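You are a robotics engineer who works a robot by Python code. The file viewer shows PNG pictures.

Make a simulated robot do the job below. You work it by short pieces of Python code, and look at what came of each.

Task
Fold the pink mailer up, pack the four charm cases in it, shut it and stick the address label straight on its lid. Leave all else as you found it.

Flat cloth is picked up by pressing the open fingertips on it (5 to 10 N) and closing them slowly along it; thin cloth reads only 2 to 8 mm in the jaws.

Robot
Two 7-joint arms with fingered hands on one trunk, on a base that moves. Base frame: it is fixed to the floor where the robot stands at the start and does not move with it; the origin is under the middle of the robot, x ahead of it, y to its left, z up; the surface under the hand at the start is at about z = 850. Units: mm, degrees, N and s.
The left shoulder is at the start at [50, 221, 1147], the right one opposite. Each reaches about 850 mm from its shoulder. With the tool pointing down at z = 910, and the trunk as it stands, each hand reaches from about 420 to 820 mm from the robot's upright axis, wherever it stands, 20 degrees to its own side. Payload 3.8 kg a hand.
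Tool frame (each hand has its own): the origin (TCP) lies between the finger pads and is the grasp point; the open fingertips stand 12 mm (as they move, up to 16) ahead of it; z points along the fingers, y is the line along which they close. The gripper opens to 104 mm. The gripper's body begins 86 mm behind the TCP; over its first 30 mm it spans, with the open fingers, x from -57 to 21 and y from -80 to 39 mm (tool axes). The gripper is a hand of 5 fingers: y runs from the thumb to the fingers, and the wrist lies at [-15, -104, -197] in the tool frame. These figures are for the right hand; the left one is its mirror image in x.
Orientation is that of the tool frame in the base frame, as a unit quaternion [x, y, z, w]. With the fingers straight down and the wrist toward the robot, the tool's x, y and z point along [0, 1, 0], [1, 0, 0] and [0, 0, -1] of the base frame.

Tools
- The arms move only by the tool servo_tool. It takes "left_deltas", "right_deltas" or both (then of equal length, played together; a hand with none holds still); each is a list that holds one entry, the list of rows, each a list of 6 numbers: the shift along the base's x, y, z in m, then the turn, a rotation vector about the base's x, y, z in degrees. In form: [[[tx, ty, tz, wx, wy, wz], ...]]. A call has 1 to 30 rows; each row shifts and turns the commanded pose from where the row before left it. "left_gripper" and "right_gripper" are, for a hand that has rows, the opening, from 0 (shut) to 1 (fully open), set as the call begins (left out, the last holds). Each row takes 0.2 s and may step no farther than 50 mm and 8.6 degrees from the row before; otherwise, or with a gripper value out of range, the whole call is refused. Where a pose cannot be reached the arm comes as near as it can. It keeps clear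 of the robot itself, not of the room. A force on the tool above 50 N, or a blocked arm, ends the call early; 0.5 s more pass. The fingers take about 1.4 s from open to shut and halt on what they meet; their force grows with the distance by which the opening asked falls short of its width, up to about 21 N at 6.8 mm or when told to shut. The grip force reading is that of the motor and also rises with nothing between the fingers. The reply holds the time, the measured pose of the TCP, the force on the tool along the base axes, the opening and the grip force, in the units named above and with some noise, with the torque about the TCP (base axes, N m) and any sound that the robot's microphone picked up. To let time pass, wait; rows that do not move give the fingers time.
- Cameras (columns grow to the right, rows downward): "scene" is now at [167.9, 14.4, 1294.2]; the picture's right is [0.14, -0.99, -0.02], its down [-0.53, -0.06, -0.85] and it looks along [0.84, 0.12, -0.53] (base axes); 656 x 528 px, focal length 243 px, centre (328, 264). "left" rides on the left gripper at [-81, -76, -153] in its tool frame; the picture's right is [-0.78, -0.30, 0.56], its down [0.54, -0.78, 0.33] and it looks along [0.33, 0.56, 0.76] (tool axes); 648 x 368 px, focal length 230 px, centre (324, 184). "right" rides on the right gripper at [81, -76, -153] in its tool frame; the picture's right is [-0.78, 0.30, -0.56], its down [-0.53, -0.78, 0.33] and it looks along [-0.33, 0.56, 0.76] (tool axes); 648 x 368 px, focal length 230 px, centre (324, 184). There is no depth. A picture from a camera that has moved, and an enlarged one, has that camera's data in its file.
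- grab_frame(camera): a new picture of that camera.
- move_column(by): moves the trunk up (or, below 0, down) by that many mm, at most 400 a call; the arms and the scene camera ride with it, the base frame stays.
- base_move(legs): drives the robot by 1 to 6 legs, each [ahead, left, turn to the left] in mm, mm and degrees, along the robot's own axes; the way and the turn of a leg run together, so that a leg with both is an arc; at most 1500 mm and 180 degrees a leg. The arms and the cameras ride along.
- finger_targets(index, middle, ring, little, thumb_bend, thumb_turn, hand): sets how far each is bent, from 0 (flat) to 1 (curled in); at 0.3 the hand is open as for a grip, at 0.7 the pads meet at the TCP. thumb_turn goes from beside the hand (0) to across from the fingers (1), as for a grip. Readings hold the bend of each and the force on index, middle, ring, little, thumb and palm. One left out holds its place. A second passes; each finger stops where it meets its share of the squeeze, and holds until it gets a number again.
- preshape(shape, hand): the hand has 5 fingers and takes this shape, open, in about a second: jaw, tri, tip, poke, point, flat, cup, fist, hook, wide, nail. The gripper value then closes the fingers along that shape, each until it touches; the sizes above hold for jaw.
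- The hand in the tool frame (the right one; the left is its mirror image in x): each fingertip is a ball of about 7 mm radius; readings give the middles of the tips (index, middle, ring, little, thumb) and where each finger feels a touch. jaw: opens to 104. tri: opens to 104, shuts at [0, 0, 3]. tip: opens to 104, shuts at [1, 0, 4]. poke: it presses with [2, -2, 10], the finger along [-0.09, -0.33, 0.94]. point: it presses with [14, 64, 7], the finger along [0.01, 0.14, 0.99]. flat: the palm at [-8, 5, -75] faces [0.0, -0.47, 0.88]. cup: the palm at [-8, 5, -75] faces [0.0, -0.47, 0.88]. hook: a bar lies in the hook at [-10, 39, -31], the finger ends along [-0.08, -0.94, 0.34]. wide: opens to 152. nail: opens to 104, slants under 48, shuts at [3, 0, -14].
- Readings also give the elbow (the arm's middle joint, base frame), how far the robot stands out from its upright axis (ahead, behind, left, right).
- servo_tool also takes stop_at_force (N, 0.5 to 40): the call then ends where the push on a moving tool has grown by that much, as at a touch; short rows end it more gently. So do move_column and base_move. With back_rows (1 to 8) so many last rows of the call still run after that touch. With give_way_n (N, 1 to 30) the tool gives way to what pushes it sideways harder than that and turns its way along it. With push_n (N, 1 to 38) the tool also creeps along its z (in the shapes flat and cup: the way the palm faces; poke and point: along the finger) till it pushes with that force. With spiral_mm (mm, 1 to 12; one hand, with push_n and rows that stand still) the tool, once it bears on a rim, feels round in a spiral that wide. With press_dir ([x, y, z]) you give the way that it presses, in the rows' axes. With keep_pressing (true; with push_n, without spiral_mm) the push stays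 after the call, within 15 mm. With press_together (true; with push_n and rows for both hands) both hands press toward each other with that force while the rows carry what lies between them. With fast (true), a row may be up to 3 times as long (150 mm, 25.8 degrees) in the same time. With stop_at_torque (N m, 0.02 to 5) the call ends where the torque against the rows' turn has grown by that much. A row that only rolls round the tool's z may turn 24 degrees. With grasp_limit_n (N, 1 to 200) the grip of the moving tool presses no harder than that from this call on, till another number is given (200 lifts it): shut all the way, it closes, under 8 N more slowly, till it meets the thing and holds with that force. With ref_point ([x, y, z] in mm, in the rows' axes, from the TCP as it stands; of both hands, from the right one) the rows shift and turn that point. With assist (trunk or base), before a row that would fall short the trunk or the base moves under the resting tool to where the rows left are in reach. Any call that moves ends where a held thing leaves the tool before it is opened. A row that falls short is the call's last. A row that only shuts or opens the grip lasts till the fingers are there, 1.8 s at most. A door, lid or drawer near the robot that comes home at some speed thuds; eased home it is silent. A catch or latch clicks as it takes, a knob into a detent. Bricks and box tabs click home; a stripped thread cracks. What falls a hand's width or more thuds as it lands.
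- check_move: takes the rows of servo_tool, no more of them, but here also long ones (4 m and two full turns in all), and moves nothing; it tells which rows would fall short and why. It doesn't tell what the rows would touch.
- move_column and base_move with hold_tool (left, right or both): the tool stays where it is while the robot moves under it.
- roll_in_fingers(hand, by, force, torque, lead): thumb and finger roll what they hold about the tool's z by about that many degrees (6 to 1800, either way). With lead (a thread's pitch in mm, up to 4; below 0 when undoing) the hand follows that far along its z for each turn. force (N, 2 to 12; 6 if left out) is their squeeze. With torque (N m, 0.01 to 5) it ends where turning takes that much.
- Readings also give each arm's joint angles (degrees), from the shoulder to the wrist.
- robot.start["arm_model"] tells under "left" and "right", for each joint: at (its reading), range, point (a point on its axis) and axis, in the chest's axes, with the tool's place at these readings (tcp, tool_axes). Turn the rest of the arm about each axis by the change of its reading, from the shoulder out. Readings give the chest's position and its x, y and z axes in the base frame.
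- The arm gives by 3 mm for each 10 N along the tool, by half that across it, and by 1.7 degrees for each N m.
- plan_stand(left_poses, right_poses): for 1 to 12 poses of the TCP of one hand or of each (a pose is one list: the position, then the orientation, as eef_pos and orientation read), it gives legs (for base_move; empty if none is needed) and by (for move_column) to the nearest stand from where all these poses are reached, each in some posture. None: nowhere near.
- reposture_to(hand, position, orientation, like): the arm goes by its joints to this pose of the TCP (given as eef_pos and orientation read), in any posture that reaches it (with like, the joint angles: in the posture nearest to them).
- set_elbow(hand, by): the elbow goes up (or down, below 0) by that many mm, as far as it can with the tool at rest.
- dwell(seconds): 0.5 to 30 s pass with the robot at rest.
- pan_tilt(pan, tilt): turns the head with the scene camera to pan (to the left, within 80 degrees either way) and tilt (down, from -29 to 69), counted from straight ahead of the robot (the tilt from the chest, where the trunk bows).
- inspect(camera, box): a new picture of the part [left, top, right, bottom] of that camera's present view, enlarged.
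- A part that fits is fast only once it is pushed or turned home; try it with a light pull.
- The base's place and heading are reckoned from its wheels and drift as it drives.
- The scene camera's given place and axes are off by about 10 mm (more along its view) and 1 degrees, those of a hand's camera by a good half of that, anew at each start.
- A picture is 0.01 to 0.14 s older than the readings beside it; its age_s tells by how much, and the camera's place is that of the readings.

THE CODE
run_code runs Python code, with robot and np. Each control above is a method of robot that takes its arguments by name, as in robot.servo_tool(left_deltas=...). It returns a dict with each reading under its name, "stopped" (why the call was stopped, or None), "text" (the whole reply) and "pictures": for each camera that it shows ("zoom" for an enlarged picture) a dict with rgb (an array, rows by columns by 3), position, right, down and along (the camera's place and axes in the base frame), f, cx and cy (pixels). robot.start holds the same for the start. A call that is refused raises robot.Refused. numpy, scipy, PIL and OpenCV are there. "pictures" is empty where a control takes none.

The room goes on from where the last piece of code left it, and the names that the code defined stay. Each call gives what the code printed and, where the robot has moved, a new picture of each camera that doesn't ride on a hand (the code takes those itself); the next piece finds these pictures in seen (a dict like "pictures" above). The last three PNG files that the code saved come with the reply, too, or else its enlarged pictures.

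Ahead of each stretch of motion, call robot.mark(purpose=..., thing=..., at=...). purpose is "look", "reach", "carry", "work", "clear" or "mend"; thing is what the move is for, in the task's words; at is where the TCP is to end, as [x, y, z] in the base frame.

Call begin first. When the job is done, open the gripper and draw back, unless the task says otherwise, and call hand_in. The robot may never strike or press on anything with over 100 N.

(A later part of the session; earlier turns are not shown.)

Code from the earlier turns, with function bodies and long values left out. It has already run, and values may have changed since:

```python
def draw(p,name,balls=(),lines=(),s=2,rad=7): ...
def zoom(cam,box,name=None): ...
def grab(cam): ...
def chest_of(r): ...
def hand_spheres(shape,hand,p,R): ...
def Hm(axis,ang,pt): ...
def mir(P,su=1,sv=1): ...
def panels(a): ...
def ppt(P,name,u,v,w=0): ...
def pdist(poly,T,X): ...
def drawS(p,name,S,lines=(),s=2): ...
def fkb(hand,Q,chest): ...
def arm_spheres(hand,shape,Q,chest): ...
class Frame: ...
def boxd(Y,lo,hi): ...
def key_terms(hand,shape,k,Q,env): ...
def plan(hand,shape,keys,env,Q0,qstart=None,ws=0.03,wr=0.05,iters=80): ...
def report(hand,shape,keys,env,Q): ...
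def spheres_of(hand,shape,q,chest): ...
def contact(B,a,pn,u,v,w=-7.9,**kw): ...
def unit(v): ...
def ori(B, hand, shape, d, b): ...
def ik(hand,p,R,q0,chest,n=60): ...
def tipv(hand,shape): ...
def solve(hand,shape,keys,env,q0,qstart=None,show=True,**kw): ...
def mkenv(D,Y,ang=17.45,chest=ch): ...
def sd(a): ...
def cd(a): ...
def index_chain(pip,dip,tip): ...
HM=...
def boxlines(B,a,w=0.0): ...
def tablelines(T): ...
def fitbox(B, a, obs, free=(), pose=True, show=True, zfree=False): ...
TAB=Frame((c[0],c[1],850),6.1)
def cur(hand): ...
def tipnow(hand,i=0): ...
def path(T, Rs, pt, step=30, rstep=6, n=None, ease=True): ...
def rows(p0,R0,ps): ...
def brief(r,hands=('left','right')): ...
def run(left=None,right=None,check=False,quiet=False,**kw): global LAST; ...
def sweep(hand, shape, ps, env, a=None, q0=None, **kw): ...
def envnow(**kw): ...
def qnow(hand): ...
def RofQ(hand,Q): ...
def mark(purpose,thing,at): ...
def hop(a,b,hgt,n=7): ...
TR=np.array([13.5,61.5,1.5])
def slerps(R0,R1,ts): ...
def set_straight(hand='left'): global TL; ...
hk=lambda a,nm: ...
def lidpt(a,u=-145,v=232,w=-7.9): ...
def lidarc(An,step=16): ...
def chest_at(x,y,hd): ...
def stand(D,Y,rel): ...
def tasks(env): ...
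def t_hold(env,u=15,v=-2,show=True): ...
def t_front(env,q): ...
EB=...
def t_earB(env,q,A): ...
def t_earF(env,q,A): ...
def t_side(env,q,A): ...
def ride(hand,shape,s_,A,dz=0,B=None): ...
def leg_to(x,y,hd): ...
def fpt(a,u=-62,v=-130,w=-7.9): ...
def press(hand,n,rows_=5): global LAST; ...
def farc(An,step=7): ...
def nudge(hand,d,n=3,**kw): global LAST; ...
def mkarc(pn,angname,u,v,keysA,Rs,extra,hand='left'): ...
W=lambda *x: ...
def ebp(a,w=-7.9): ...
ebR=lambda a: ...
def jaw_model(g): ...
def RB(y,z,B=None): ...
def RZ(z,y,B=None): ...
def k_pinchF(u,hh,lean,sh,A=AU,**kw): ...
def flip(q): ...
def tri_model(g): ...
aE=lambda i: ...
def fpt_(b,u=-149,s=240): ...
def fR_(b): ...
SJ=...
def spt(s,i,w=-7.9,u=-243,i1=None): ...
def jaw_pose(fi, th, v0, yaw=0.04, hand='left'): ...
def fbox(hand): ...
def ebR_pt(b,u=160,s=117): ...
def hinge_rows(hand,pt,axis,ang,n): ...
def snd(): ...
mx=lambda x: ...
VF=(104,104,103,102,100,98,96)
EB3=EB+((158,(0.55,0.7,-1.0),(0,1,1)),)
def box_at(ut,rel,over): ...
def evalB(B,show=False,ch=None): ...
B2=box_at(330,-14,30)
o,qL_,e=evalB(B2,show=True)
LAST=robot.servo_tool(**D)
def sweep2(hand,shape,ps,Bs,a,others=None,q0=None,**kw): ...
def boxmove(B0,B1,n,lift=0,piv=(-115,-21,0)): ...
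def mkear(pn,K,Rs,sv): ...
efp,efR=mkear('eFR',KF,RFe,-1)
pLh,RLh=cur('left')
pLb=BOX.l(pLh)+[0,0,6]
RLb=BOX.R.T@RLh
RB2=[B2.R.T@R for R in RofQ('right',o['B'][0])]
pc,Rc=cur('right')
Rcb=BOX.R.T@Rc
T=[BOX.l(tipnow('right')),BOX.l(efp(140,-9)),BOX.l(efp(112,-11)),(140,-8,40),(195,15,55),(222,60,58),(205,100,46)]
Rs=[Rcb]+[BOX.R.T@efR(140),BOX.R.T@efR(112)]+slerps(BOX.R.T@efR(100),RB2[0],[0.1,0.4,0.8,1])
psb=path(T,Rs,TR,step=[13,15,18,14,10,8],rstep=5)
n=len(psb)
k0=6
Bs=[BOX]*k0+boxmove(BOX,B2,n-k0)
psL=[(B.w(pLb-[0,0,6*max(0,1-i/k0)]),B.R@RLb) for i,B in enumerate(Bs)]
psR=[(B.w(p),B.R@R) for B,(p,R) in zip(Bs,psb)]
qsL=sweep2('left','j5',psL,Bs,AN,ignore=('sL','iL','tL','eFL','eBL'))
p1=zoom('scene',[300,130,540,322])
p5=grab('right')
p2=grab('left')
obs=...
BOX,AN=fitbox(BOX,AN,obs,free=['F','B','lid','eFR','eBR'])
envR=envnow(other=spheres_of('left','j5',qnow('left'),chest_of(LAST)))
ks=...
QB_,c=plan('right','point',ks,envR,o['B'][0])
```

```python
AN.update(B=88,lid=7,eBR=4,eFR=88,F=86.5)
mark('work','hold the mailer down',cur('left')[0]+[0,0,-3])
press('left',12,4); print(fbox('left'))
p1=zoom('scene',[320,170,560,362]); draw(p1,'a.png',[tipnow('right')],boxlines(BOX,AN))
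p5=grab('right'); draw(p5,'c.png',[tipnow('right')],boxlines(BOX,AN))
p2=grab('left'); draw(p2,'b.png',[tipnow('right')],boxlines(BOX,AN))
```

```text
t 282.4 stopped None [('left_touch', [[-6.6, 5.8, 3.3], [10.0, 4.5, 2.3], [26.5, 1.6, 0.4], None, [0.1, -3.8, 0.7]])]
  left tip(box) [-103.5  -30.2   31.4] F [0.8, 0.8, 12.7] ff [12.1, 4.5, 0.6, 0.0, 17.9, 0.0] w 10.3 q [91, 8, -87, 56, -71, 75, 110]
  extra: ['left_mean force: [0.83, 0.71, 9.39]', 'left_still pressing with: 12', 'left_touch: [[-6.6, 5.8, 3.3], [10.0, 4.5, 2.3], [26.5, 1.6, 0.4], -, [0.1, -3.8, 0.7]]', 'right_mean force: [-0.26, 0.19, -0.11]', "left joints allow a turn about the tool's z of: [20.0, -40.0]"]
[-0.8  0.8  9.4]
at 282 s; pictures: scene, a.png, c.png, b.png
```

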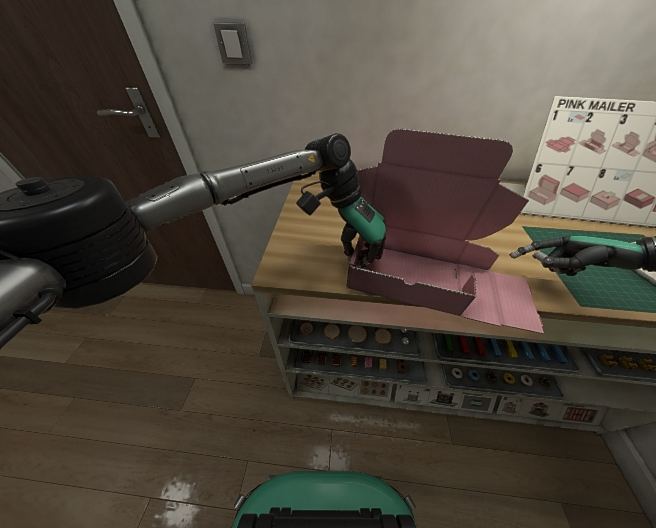

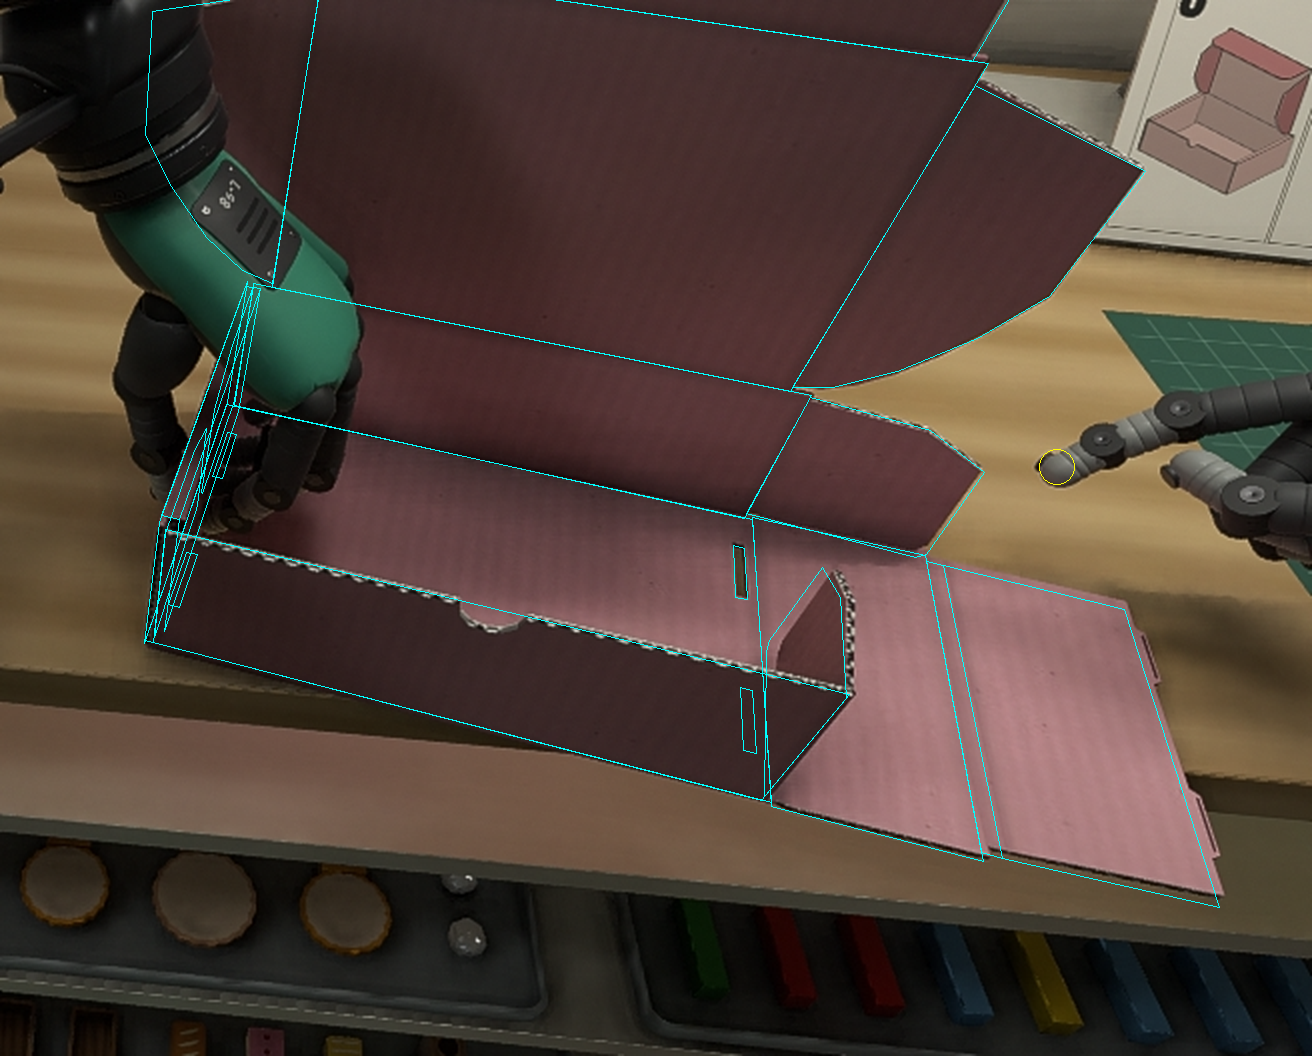

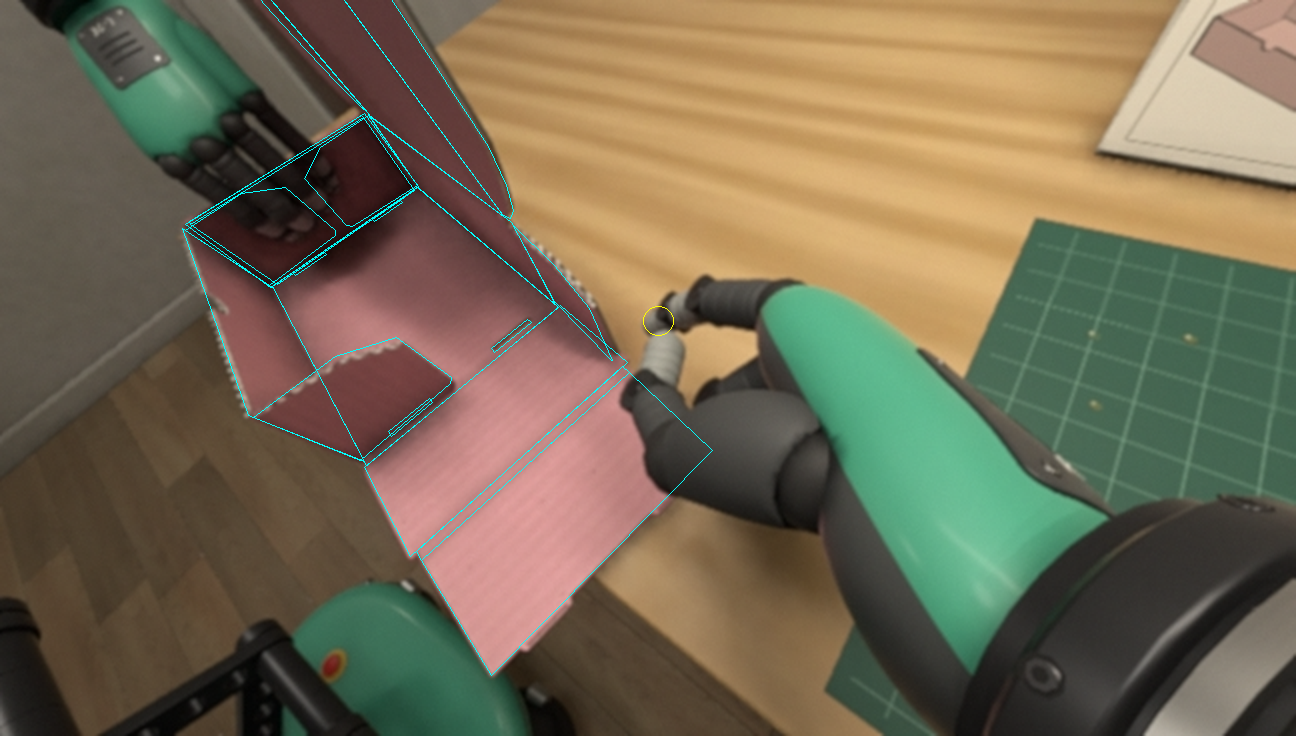

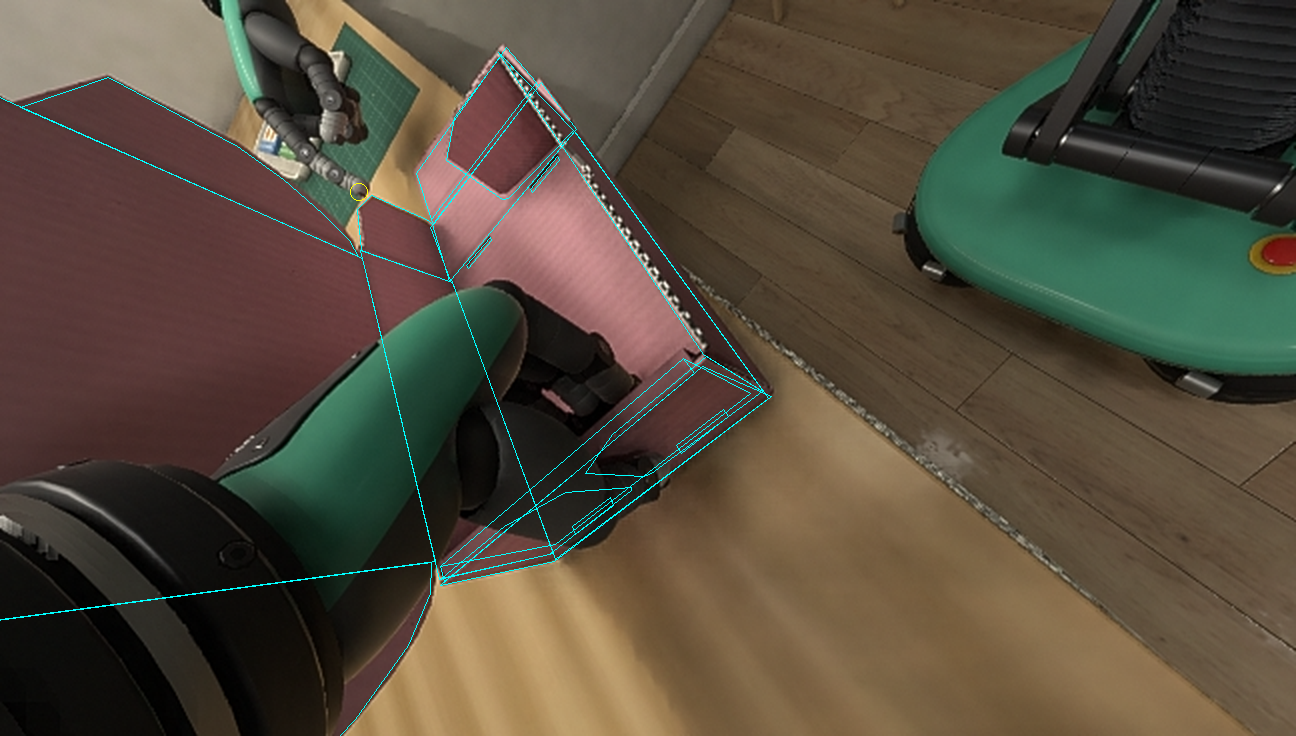

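```python
AN['eFR']=84
envR=envnow(other=spheres_of('left','j5',qnow('left'),chest_of(LAST)))
EB3=EB+((160,(0.55,0.7,-1.0),(0,1,1)),); KB=[e[0] for e in EB3]; VF=(104,104,103,102,101,100,99)
ks=[contact(BOX,{**AN,'eBR':a},'eBR',170,v_,name='e%d'%a,ramp=0.1,wR=0.03,R=ori(BOX,'right','point',mx(d),mx(bb))) for (a,d,bb),v_ in zip(EB3,VF)]
QB_,c=plan('right','point',ks,envR,o['B'][0]); print(c); report('right','point',ks,envR,QB_)
RBe=RofQ('right',QB_); ebp,ebR=mkear('eBR',KB,RBe,1)
pc,Rc=cur('right'); print(BOX.l(tipnow('right')))
An=[4,18,32,46,60,75]
ps=path([tipnow('right'),W(192,97,38),ebp(4,-17)]+[ebp(a) for a in An],[Rc,RBe[0],RBe[0]]+[ebR(a) for a in An],TR,step=[14,12]+[10]*len(An))
sweep('right','point',ps[:4],envR,a=AN); run(right=ps,check=True)
```

```text
19.89805174471626
e0       [33, 71, -29, 76, 125, -64, -9] tip [170, 83, 30] z [-0.62, -0.42, -0.67] y [-0.45, 0.88, -0.14] eBR:-2 iR:17 table:18
e30      [18, 63, -6, 78, 117, -73, -13] tip [166, 53, 31] z [-0.62, -0.44, -0.65] y [-0.54, 0.84, -0.06] eBR:6 iR:11 table:13
e60      [11, 56, 5, 85, 110, -76, -11] tip [148, 29, 31] z [-0.61, -0.45, -0.66] y [-0.57, 0.82, -0.03] iR:10 eBR:11 table:12
e90      [12, 52, 6, 89, 103, -78, -8] tip [120, 18, 30] z [-0.56, -0.46, -0.68] y [-0.6, 0.8, -0.05] eBR:13 iR:13 table:15
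e115     [25, 48, -2, 83, 99, -87, -7] tip [95, 20, 29] z [-0.48, -0.56, -0.67] y [-0.68, 0.72, -0.11] eFR:9 eBR:10 tR:15
e135     [34, 54, -15, 101, 76, -87, 25] tip [77, 29, 28] z [-0.24, -0.48, -0.84] y [-0.41, 0.84, -0.36] eBR:4 eFR:10 fR:15
e160     [34, 54, -19, 108, 63, -82, 37] tip [61, 48, 26] z [-0.22, -0.31, -0.92] y [-0.27, 0.93, -0.25] eBR:4 eFR:10 fR:14
[212.6  88.5  48.6]
right sweep 4 [('-ikerr', (-0.0, 3)), ('eBR', (13.4, 3)), ('iR', (19.8, 3)), ('table', (20.1, 3)), ('sR', (28.0, 3)), ('tR', (30.9, 3))] q end [28, 49, 4, 72, 94, -84, -4]
rows 14 max step {'right': (np.float64(13.3), np.float64(2.3))}
['every row is in reach']
at 282 s; pictures: scene
```

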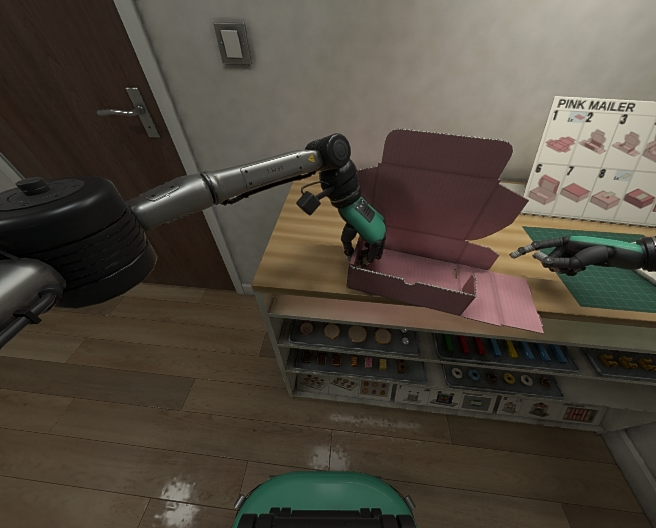

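```python
mark('work','back right ear of the mailer',ps[-1][0])
run(right=ps); print(fbox('left'))
A_={**AN,'eBR':75}
p1=zoom('scene',[320,170,560,362]); draw(p1,'a.png',[tipnow('right')],boxlines(BOX,A_))
p5=grab('right'); draw(p5,'c.png',[tipnow('right')],boxlines(BOX,A_))
```

```text
t 286.3 stopped None [('left_touch', [[-5.7, 6.8, 4.6], [11.1, 5.0, 2.5], [27.3, 3.5, 0.4], None, [-0.4, -4.2, 1.3]]), ('right_touch', [[19.1, 66.8, 5.5], None, None, None, None])]
  left tip(box) [-102.7  -29.6   31. ] F [0.9, 0.0, 11.7] ff [12.0, 4.6, 0.5, 0.0, 17.4, 0.1] w 10.0 q [91, 8, -87, 56, -71, 75, 110]
  right tip(box) [134.6  20.7  32.7] F [-0.7, -1.8, -0.2] ff [0.9, 0.0, 0.1, 0.0, 0.1, 0.0] w 96.1 q [12, 48, 11, 88, 100, -82, -8]
  extra: ['left_still pressing with: 12', 'left_touch: [[-5.7, 6.8, 4.6], [11.1, 5.0, 2.5], [27.3, 3.5, 0.4], -, [-0.4, -4.2, 1.3]]', 'right_touch: [[19.1, 66.8, 5.5], -, -, -, -]', "right joints allow a turn about the tool's z of: [160.0, -70.0]"]
[-0.1  0.9 11.7]
at 286 s; pictures: scene, a.png, c.png
```

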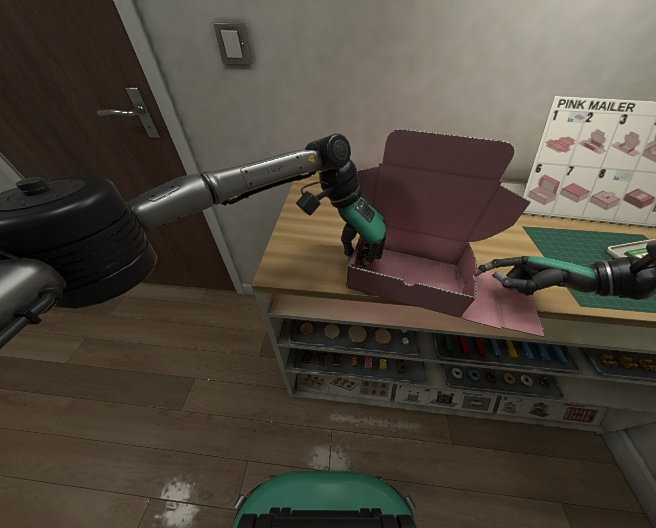

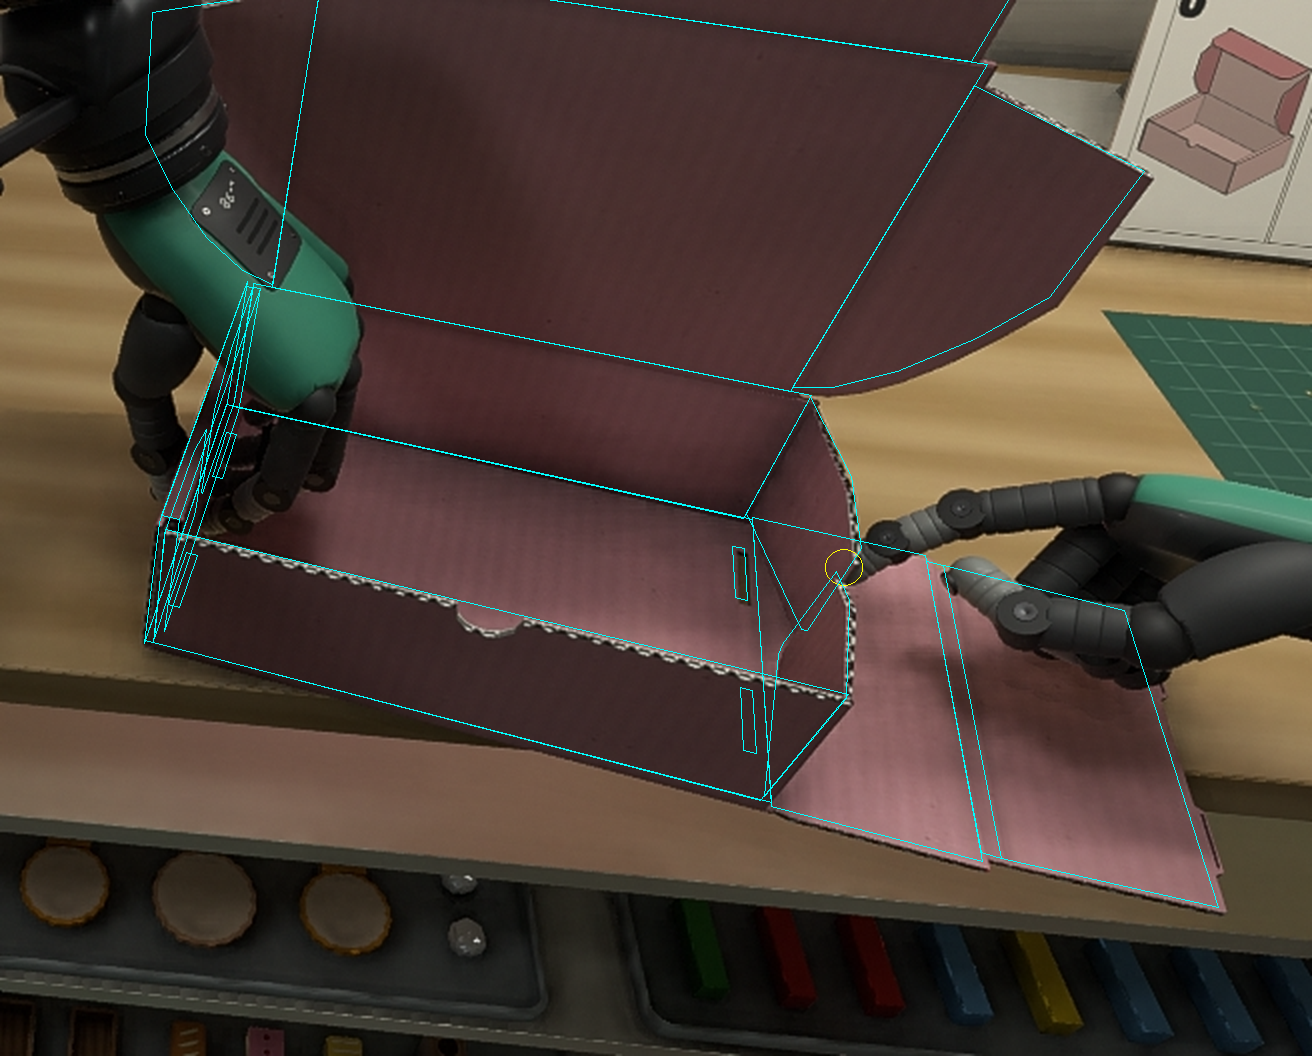

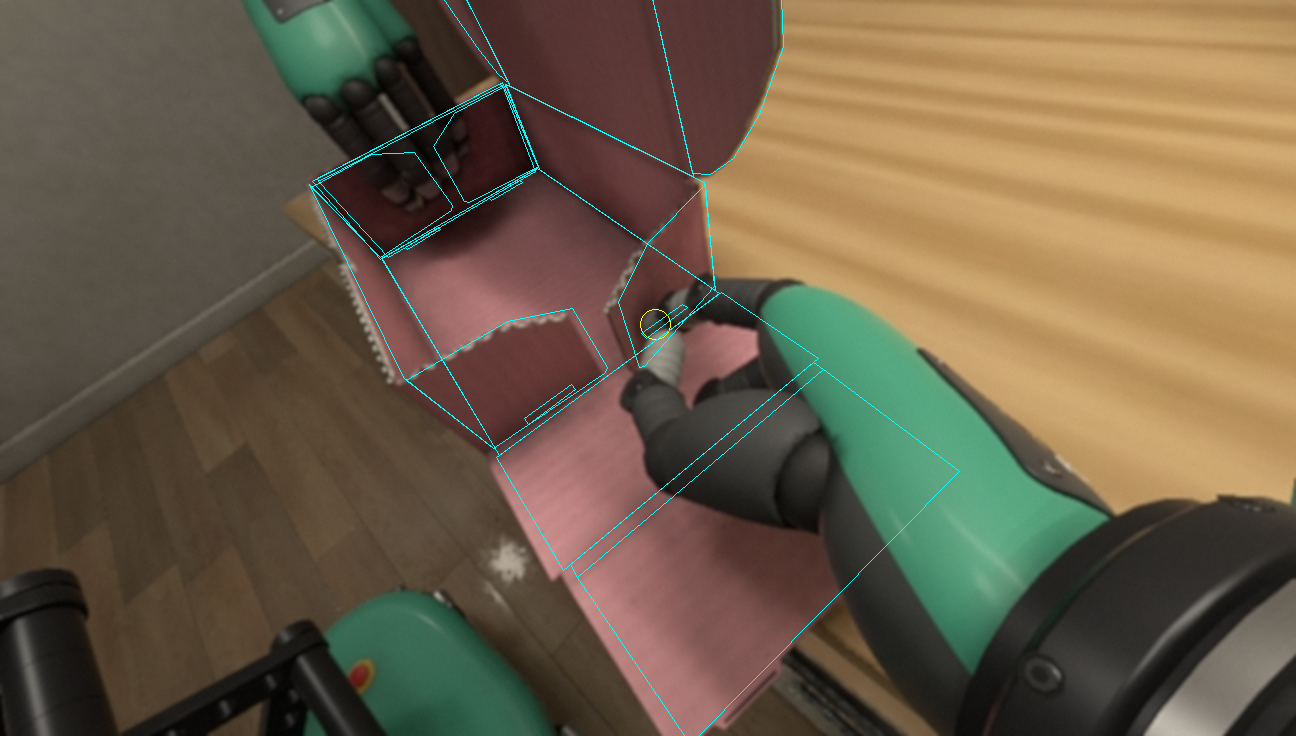

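```python
An=[90,105,120,135,148,160]
ps=path([tipnow('right')]+[ebp(a)+BOX.R@[0,-1,0] for a in An],[cur('right')[1]]+[ebR(a) for a in An],TR,step=10)
mark('work','back right ear of the mailer',ps[-1][0])
run(right=ps)
A_={**AN,'eBR':160}
p1=zoom('scene',[320,170,560,362]); draw(p1,'a.png',[tipnow('right')],boxlines(BOX,A_))
p2=zoom('left',[130,0,370,170]); draw(p2,'b.png',[tipnow('right')],boxlines(BOX,A_))
```

```text
t 289.4 stopped None [('left_touch', [[-5.7, 6.0, 4.8], [10.1, 5.3, 2.2], [26.8, 3.1, -0.1], None, [0.0, -4.5, 1.7]]), ('right_touch', [[13.5, 68.4, -18.3], None, None, None, None])]
  left tip(box) [-102.8  -29.5   30.9] F [0.5, 0.2, 11.7] ff [12.0, 4.5, 0.6, 0.0, 17.2, 0.0] w 10.0 q [91, 8, -87, 56, -71, 75, 110]
  right tip(box) [61.9 47.4 26.3] F [-1.5, -0.3, 0.6] ff [0.7, 0.0, 0.0, 0.0, 0.1, 0.0] w 0.0 q [33, 52, -18, 108, 61, -84, 36]
  extra: ['left_still pressing with: 12', 'left_touch: [[-5.7, 6.0, 4.8], [10.1, 5.3, 2.2], [26.8, 3.1, -0.1], -, [0.0, -4.5, 1.7]]', 'right_touch: [[13.5, 68.4, -18.3], -, -, -, -]', "right joints allow a turn about the tool's z of: [160.0, -120.0]"]
at 290 s; pictures: scene, a.png, b.png
```

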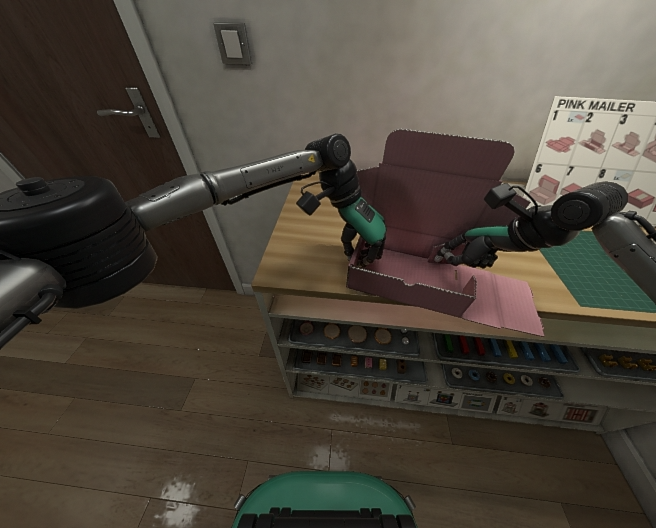

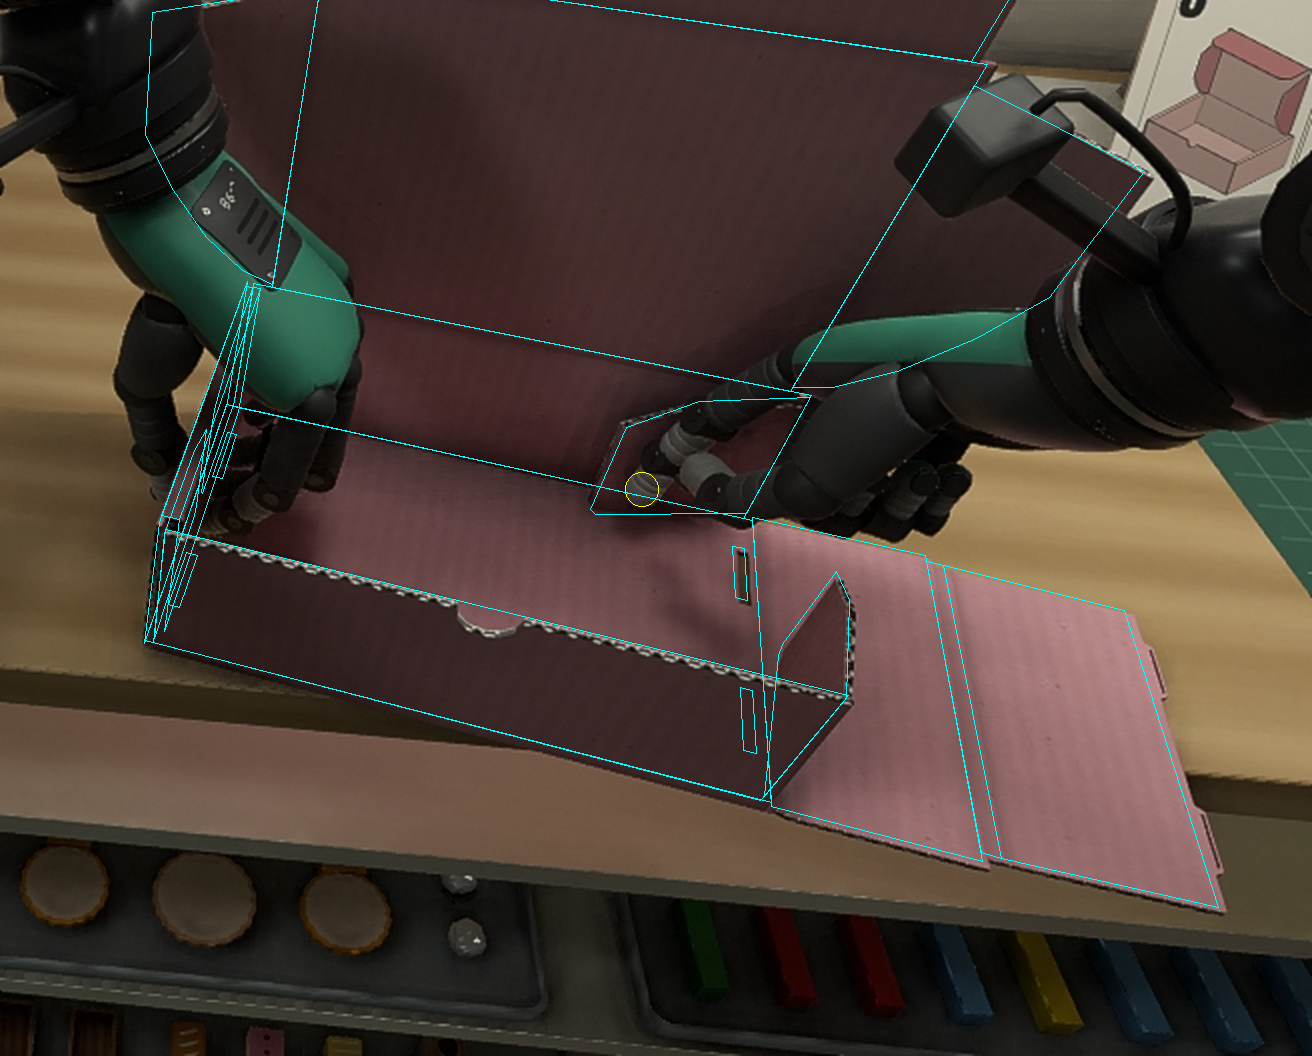

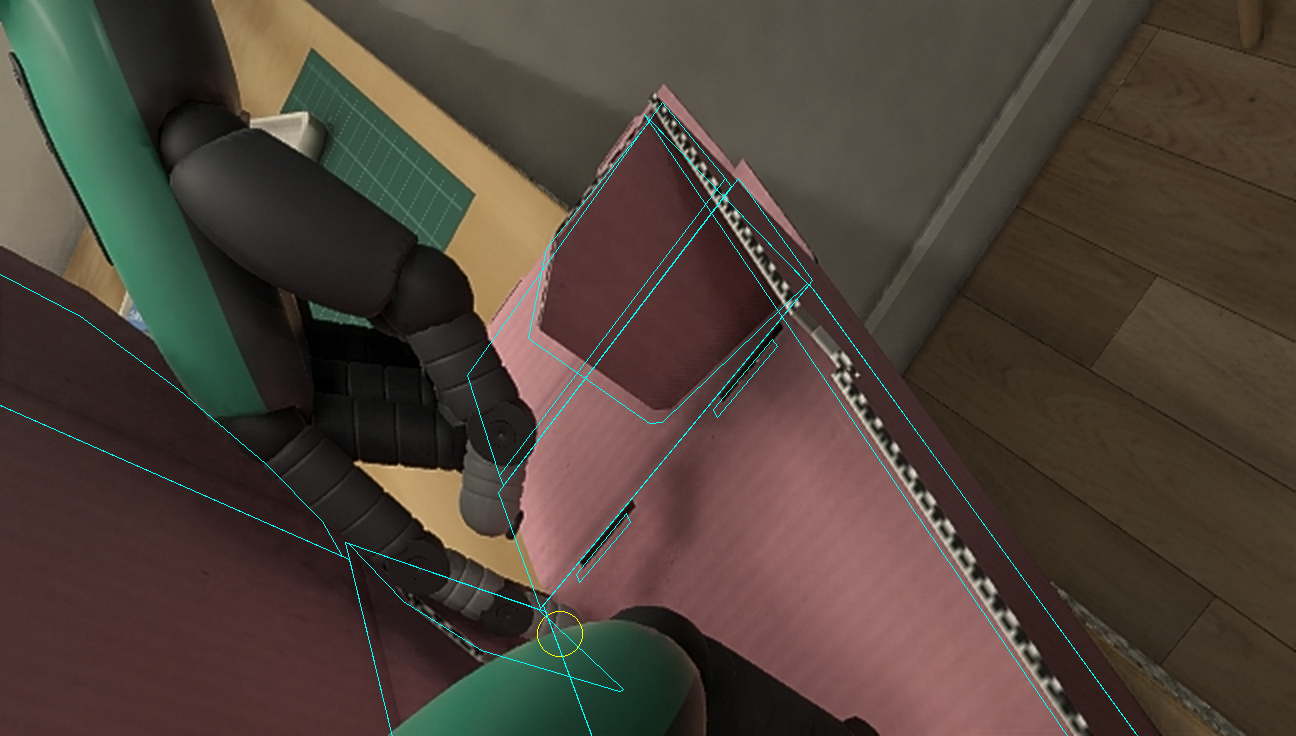

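```python
obs=[(p1,1225,910,'iR',259,-69,0),(p1,1130,612,'iR',259,69,0),(p1,989,868,'sR',185,-75.5,0),(p1,771,813,'base',116,-75.5,0),(p1,145,643,'base',-116,-75.5,0),(p1,736,549,'base',107,54,.85),(p1,750,603,'base',111.5,24,.85),(p1,851,703,'F',112.5,-143,0),(p2,664,85,'iR',259,-69,0),(p2,743,160,'sR',185,-75.5,0),(p2,634,501,'base',111.5,24,.85)]
BOX,_=fitbox(BOX,AN,obs); print(TAB.l(W(243,-48,0)))
AN.update(eBR=90)
envR=envnow(other=spheres_of('left','j5',qnow('left'),chest_of(LAST))); VC=-46
ks=[contact(BOX,{**AN,'sR':s,'iR':i,'i1R':i*0.38},'iR',243,VC,name='s%d i%d'%(s,i),ramp=0.02,wR=0.1,shape='j60',R=RZ(mx(z),mx((0.8*sd(i),0,cd(i*0.6)))),margin=9) for s,i,z in SJ]
QS,c=plan('right','j60',ks,envR,o['S'][0][:7]); report('right','j60',ks,envR,QS); RS=RofQ('right',QS)
TJ=HM['j60'][-1,:3]
def spt(s,i,w=-7.9,u=243,i1=None): return BOX.w(ppt(panels({**AN,'sR':s,'iR':i,'i1R':i*0.38 if i1 is None else i1}),'iR',u,VC,w))
pre_tcp=W(288,-80,-24)-RS[0]@TJ
pc,Rc=cur('right')
T=[tipnow('right'),ebp(140,-10),ebp(115,-11),W(128,14,36),W(175,5,58),W(250,-25,80),W(295,-65,55),pre_tcp+RS[0]@TR]
Rs=[Rc,ebR(140),ebR(115)]+slerps(ebR(100),RS[0],[0.02,0.15,0.5,0.82,1])
ps=path(T,Rs,TR,step=[14,15,18,26,32,32,26],rstep=7)
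sweep('right','point',ps[:8],envR,a=AN,ignore=('eBR',)); qs=sweep('right','point',ps[8:],envR,a=AN)
sweep('right','j100',ps[-1:],envR,a=AN,q0=qs[-1]); run(right=ps,check=True)
```

```text
box [411.7 396.2 850.9] -5.66 {} res [2.  1.7 0.9 1.1 1.3 0.7 0.9 0.6 4.1 3.9 2.5]
[557.3 -29.6   0.9]
s0 i0    [-1, 15, 26, 60, -15, 90, 45] tip [243, -46, -8] z [-0.6, 0.79, 0.12] y [0.08, -0.09, 0.99] iR:0 table:9 tR:44
s25 i0   [-5, 18, 27, 72, -18, 85, 56] tip [234, -46, 47] z [-0.73, 0.67, 0.09] y [0.07, -0.06, 1.0] iR:5 table:10 tR:44
s55 i0   [-6, 20, 28, 86, -26, 78, 70] tip [195, -46, 100] z [-0.85, 0.52, -0.01] y [-0.01, -0.01, 1.0] iR:7 table:19 tR:44
s90 i0   [-3, 20, 25, 96, -39, 73, 84] tip [124, -46, 127] z [-0.92, 0.36, -0.17] y [-0.16, 0.04, 0.99] iR:6 eFR:15 sR:15
s92 i45  [1, 35, 22, 106, -65, 72, 106] tip [79, -46, 116] z [-0.72, 0.21, -0.67] y [-0.67, 0.04, 0.74] iR:4 eFR:9 sR:11
s92 i90  [12, 47, 9, 112, -86, 76, 127] tip [58, -46, 80] z [-0.32, 0.12, -0.94] y [-0.94, 0.07, 0.33] iR:1 eFR:8 sR:9
s91 i115 [18, 48, 3, 109, -89, 81, 127] tip [60, -46, 58] z [-0.22, 0.07, -0.97] y [-0.97, 0.03, 0.22] iR:1 eFR:12 sR:13
right sweep 8 [('eFR', (-2.8, 4)), ('-ikerr', (-0.0, 7)), ('fR', (13.6, 0)), ('tR', (15.4, 6)), ('iR', (15.5, 6)), ('sR', (15.8, 6))] q end [17, 48, 7, 87, 98, -85, -8]
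right sweep 17 [('-ikerr', (-0.0, 16)), ('eBR', (16.0, 0)), ('eFR', (18.6, 0)), ('iR', (22.1, 0)), ('table', (23.9, 0)), ('tR', (29.0, 0))] q end [1, 12, 41, 53, 154, -100, -128]
right sweep 1 [('-ikerr', (-0.0, 0)), ('iR', (29.4, 0)), ('table', (57.1, 0)), ('tR', (93.9, 0)), ('sR', (99.9, 0)), ('chest', (119.2, 0))] q end [1, 12, 40, 53, 154, -100, -128]
rows 25 max step {'right': (np.float64(23.3), np.float64(6.9))}
['every row is in reach']
at 290 s; pictures: scene
```

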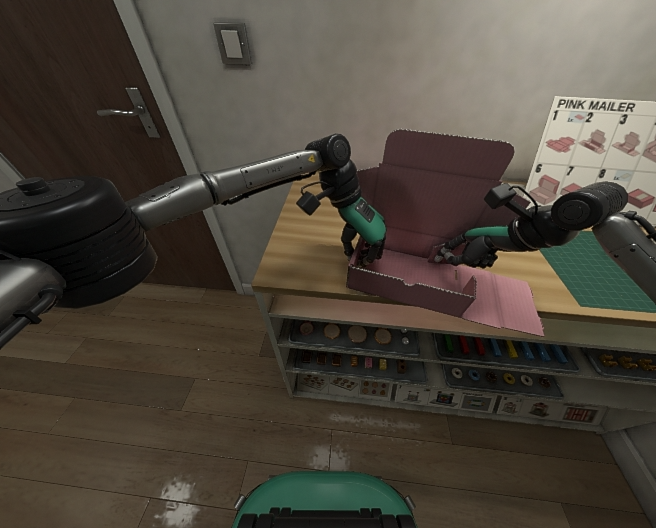

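```python
T=[tipnow('right'),ebp(140,-6.5),ebp(115,-6)+[0,0,3],ebp(92,-6)+[0,0,6],W(150,18,46),W(185,5,62),W(250,-25,80),W(295,-65,55),pre_tcp+RS[0]@TR]
Rs=[Rc,ebR(140),ebR(115),ebR(95)]+slerps(ebR(95),RS[0],[0.04,0.17,0.5,0.82,1])
ps=path(T,Rs,TR,step=[14,15,16,22,28,32,32,26],rstep=7)
sweep('right','point',ps[:9],envR,a=AN,ignore=('eBR',))
full=[(spt(s,i)-R@TJ,R) for (s,i,_),R in zip(SJ,RS)]+[jaw_pose((70,42),(124,47),-40,hand='right')[:2],(W(112.5,-40,40),RB((-1,0,-0.15),(0,0.04,-1)))]
chk=ps[1::2]+[ps[-1]]+full
r_=robot.check_move(right_deltas=[rows(*cur('right'),chk)]); print(len(chk),r_['text'][:600])
```

```text
right sweep 9 [('eFR', (-1.7, 4)), ('-ikerr', (-0.0, 8)), ('fR', (12.9, 0)), ('tR', (18.5, 6)), ('sR', (18.6, 6)), ('iR', (18.9, 6))] q end [12, 48, 12, 89, 99, -84, -8]
23 every row is in reach
right fingertips at the last pose, as now bent (base frame): [[354.0, 351.0, 882.0], [370.0, 290.0, 950.0], [383.0, 286.0, 956.0], [396.0, 285.0, 960.0], [346.0, 325.0, 913.0]]
at 290 s; pictures: scene
```

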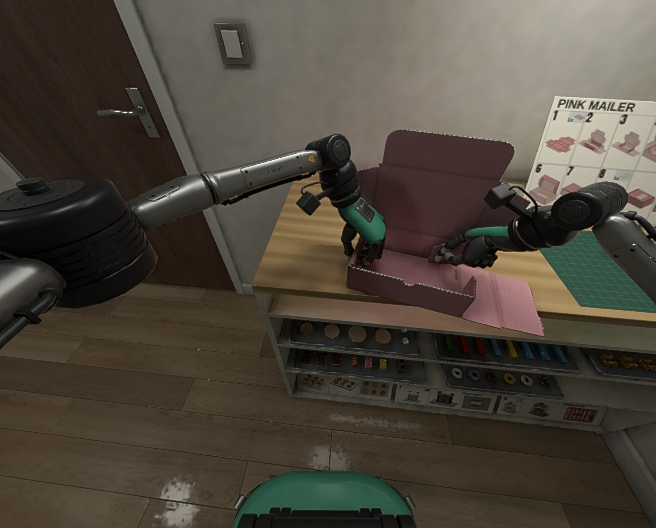

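```python
T=[tipnow('right'),ebp(142,-6.5)+[0,0,6],ebp(128,-5)+[0,0,14],ebp(112,-5)+[0,0,17],ebp(92,-6)+[0,0,17],W(150,20,52),W(185,5,64),W(250,-25,80),W(295,-65,55),pre_tcp+RS[0]@TR]
Rs=[Rc,ebR(142),ebR(128),ebR(112),ebR(95)]+slerps(ebR(95),RS[0],[0.04,0.17,0.5,0.82,1])
ps=path(T,Rs,TR,step=[14,15,16,16,22,28,32,32,26],rstep=7)
sweep('right','point',ps[:10],envR,a=AN,ignore=('eBR',))
def mincl(hand,shape,ps,env,a,**kw):
    q=qnow(hand); m=1e9
    for p,R in ps:
        q,e=ik(hand,p,R,q,env['chest'],n=14); m=min(m,min(key_terms(hand,shape,dict(P=panels(a),**kw),q[None],env)[2].values()))
    return m
if mincl('right','point',ps[:10],envR,AN,ignore=('eBR',))>3:
    LAST=robot.dwell(seconds=4)
    mark('reach','right side wall of the mailer',ps[-1][0])
    run(right=ps)
    LAST=robot.preshape(shape='jaw',hand='right'); brief(LAST)
    p1=zoom('scene',[320,170,560,362]); draw(p1,'a.png',[],boxlines(BOX,AN))
    p2=zoom('left',[170,0,330,160]); draw(p2,'b.png',[],boxlines(BOX,AN))
    p5=grab('right'); draw(p5,'c.png',[],boxlines(BOX,AN)+tablelines(TAB))
```

```text
right sweep 10 [('-ikerr', (-0.0, 9)), ('fR', (10.4, 3)), ('eFR', (10.7, 4)), ('lid', (18.6, 0)), ('base', (21.1, 0)), ('B', (22.5, 0))] q end [10, 47, 18, 90, 99, -85, -11]
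t 299.3 stopped None [('left_touch', [[-7.9, 5.8, 2.4], [10.7, 5.2, 1.4], [26.4, 2.0, -0.7], None, [0.5, -4.3, 0.4]])]
  left tip(box) [-104.3  -29.9   31.1] F [2.6, 0.1, 11.2] ff [11.1, 4.2, 1.4, 0.0, 16.5, 0.0] w 10.0 q [91, 8, -87, 56, -71, 75, 110]
  right tip(box) [286.5 -93.   -1.9] F [0.4, -0.1, 0.3] ff [0.1, 0.0, 0.0, 0.1, 0.0, 0.0] w 0.0 q [10, 5, 61, 52, 133, -106, -120]
  extra: ['left_still pressing with: 12', 'left_touch: [[-7.9, 5.8, 2.4], [10.7, 5.2, 1.4], [26.4, 2.0, -0.7], -, [0.5, -4.3, 0.4]]', "right joints allow a turn about the tool's z of: [40.0, -50.0]"]
t 300.2 stopped None [('left_touch', [[-7.6, 6.2, 2.9], [11.3, 5.0, 1.9], [27.2, 2.2, -0.7], None, [0.4, -3.9, 1.7]])]
  left tip(box) [-104.3  -29.9   31.1] F [2.5, -0.2, 11.6] ff [11.2, 4.2, 1.4, 0.0, 16.6, 0.0] w 10.0 q [91, 8, -87, 56, -71, 75, 110]
  right tip(box) [289.1 -85.9  -6.2] F [0.3, 0.2, -0.1] ff [0.1, 0.0, 0.0, 0.0, 0.1, 0.0] w 92.8 q [10, 5, 61, 52, 133, -106, -119]
  extra: ['left_still pressing with: 12', 'left_touch: [[-7.6, 6.2, 2.9], [11.3, 5.0, 1.9], [27.2, 2.2, -0.7], -, [0.4, -3.9, 1.7]]']
at 304 s; pictures: scene, a.png, b.png, c.png
```

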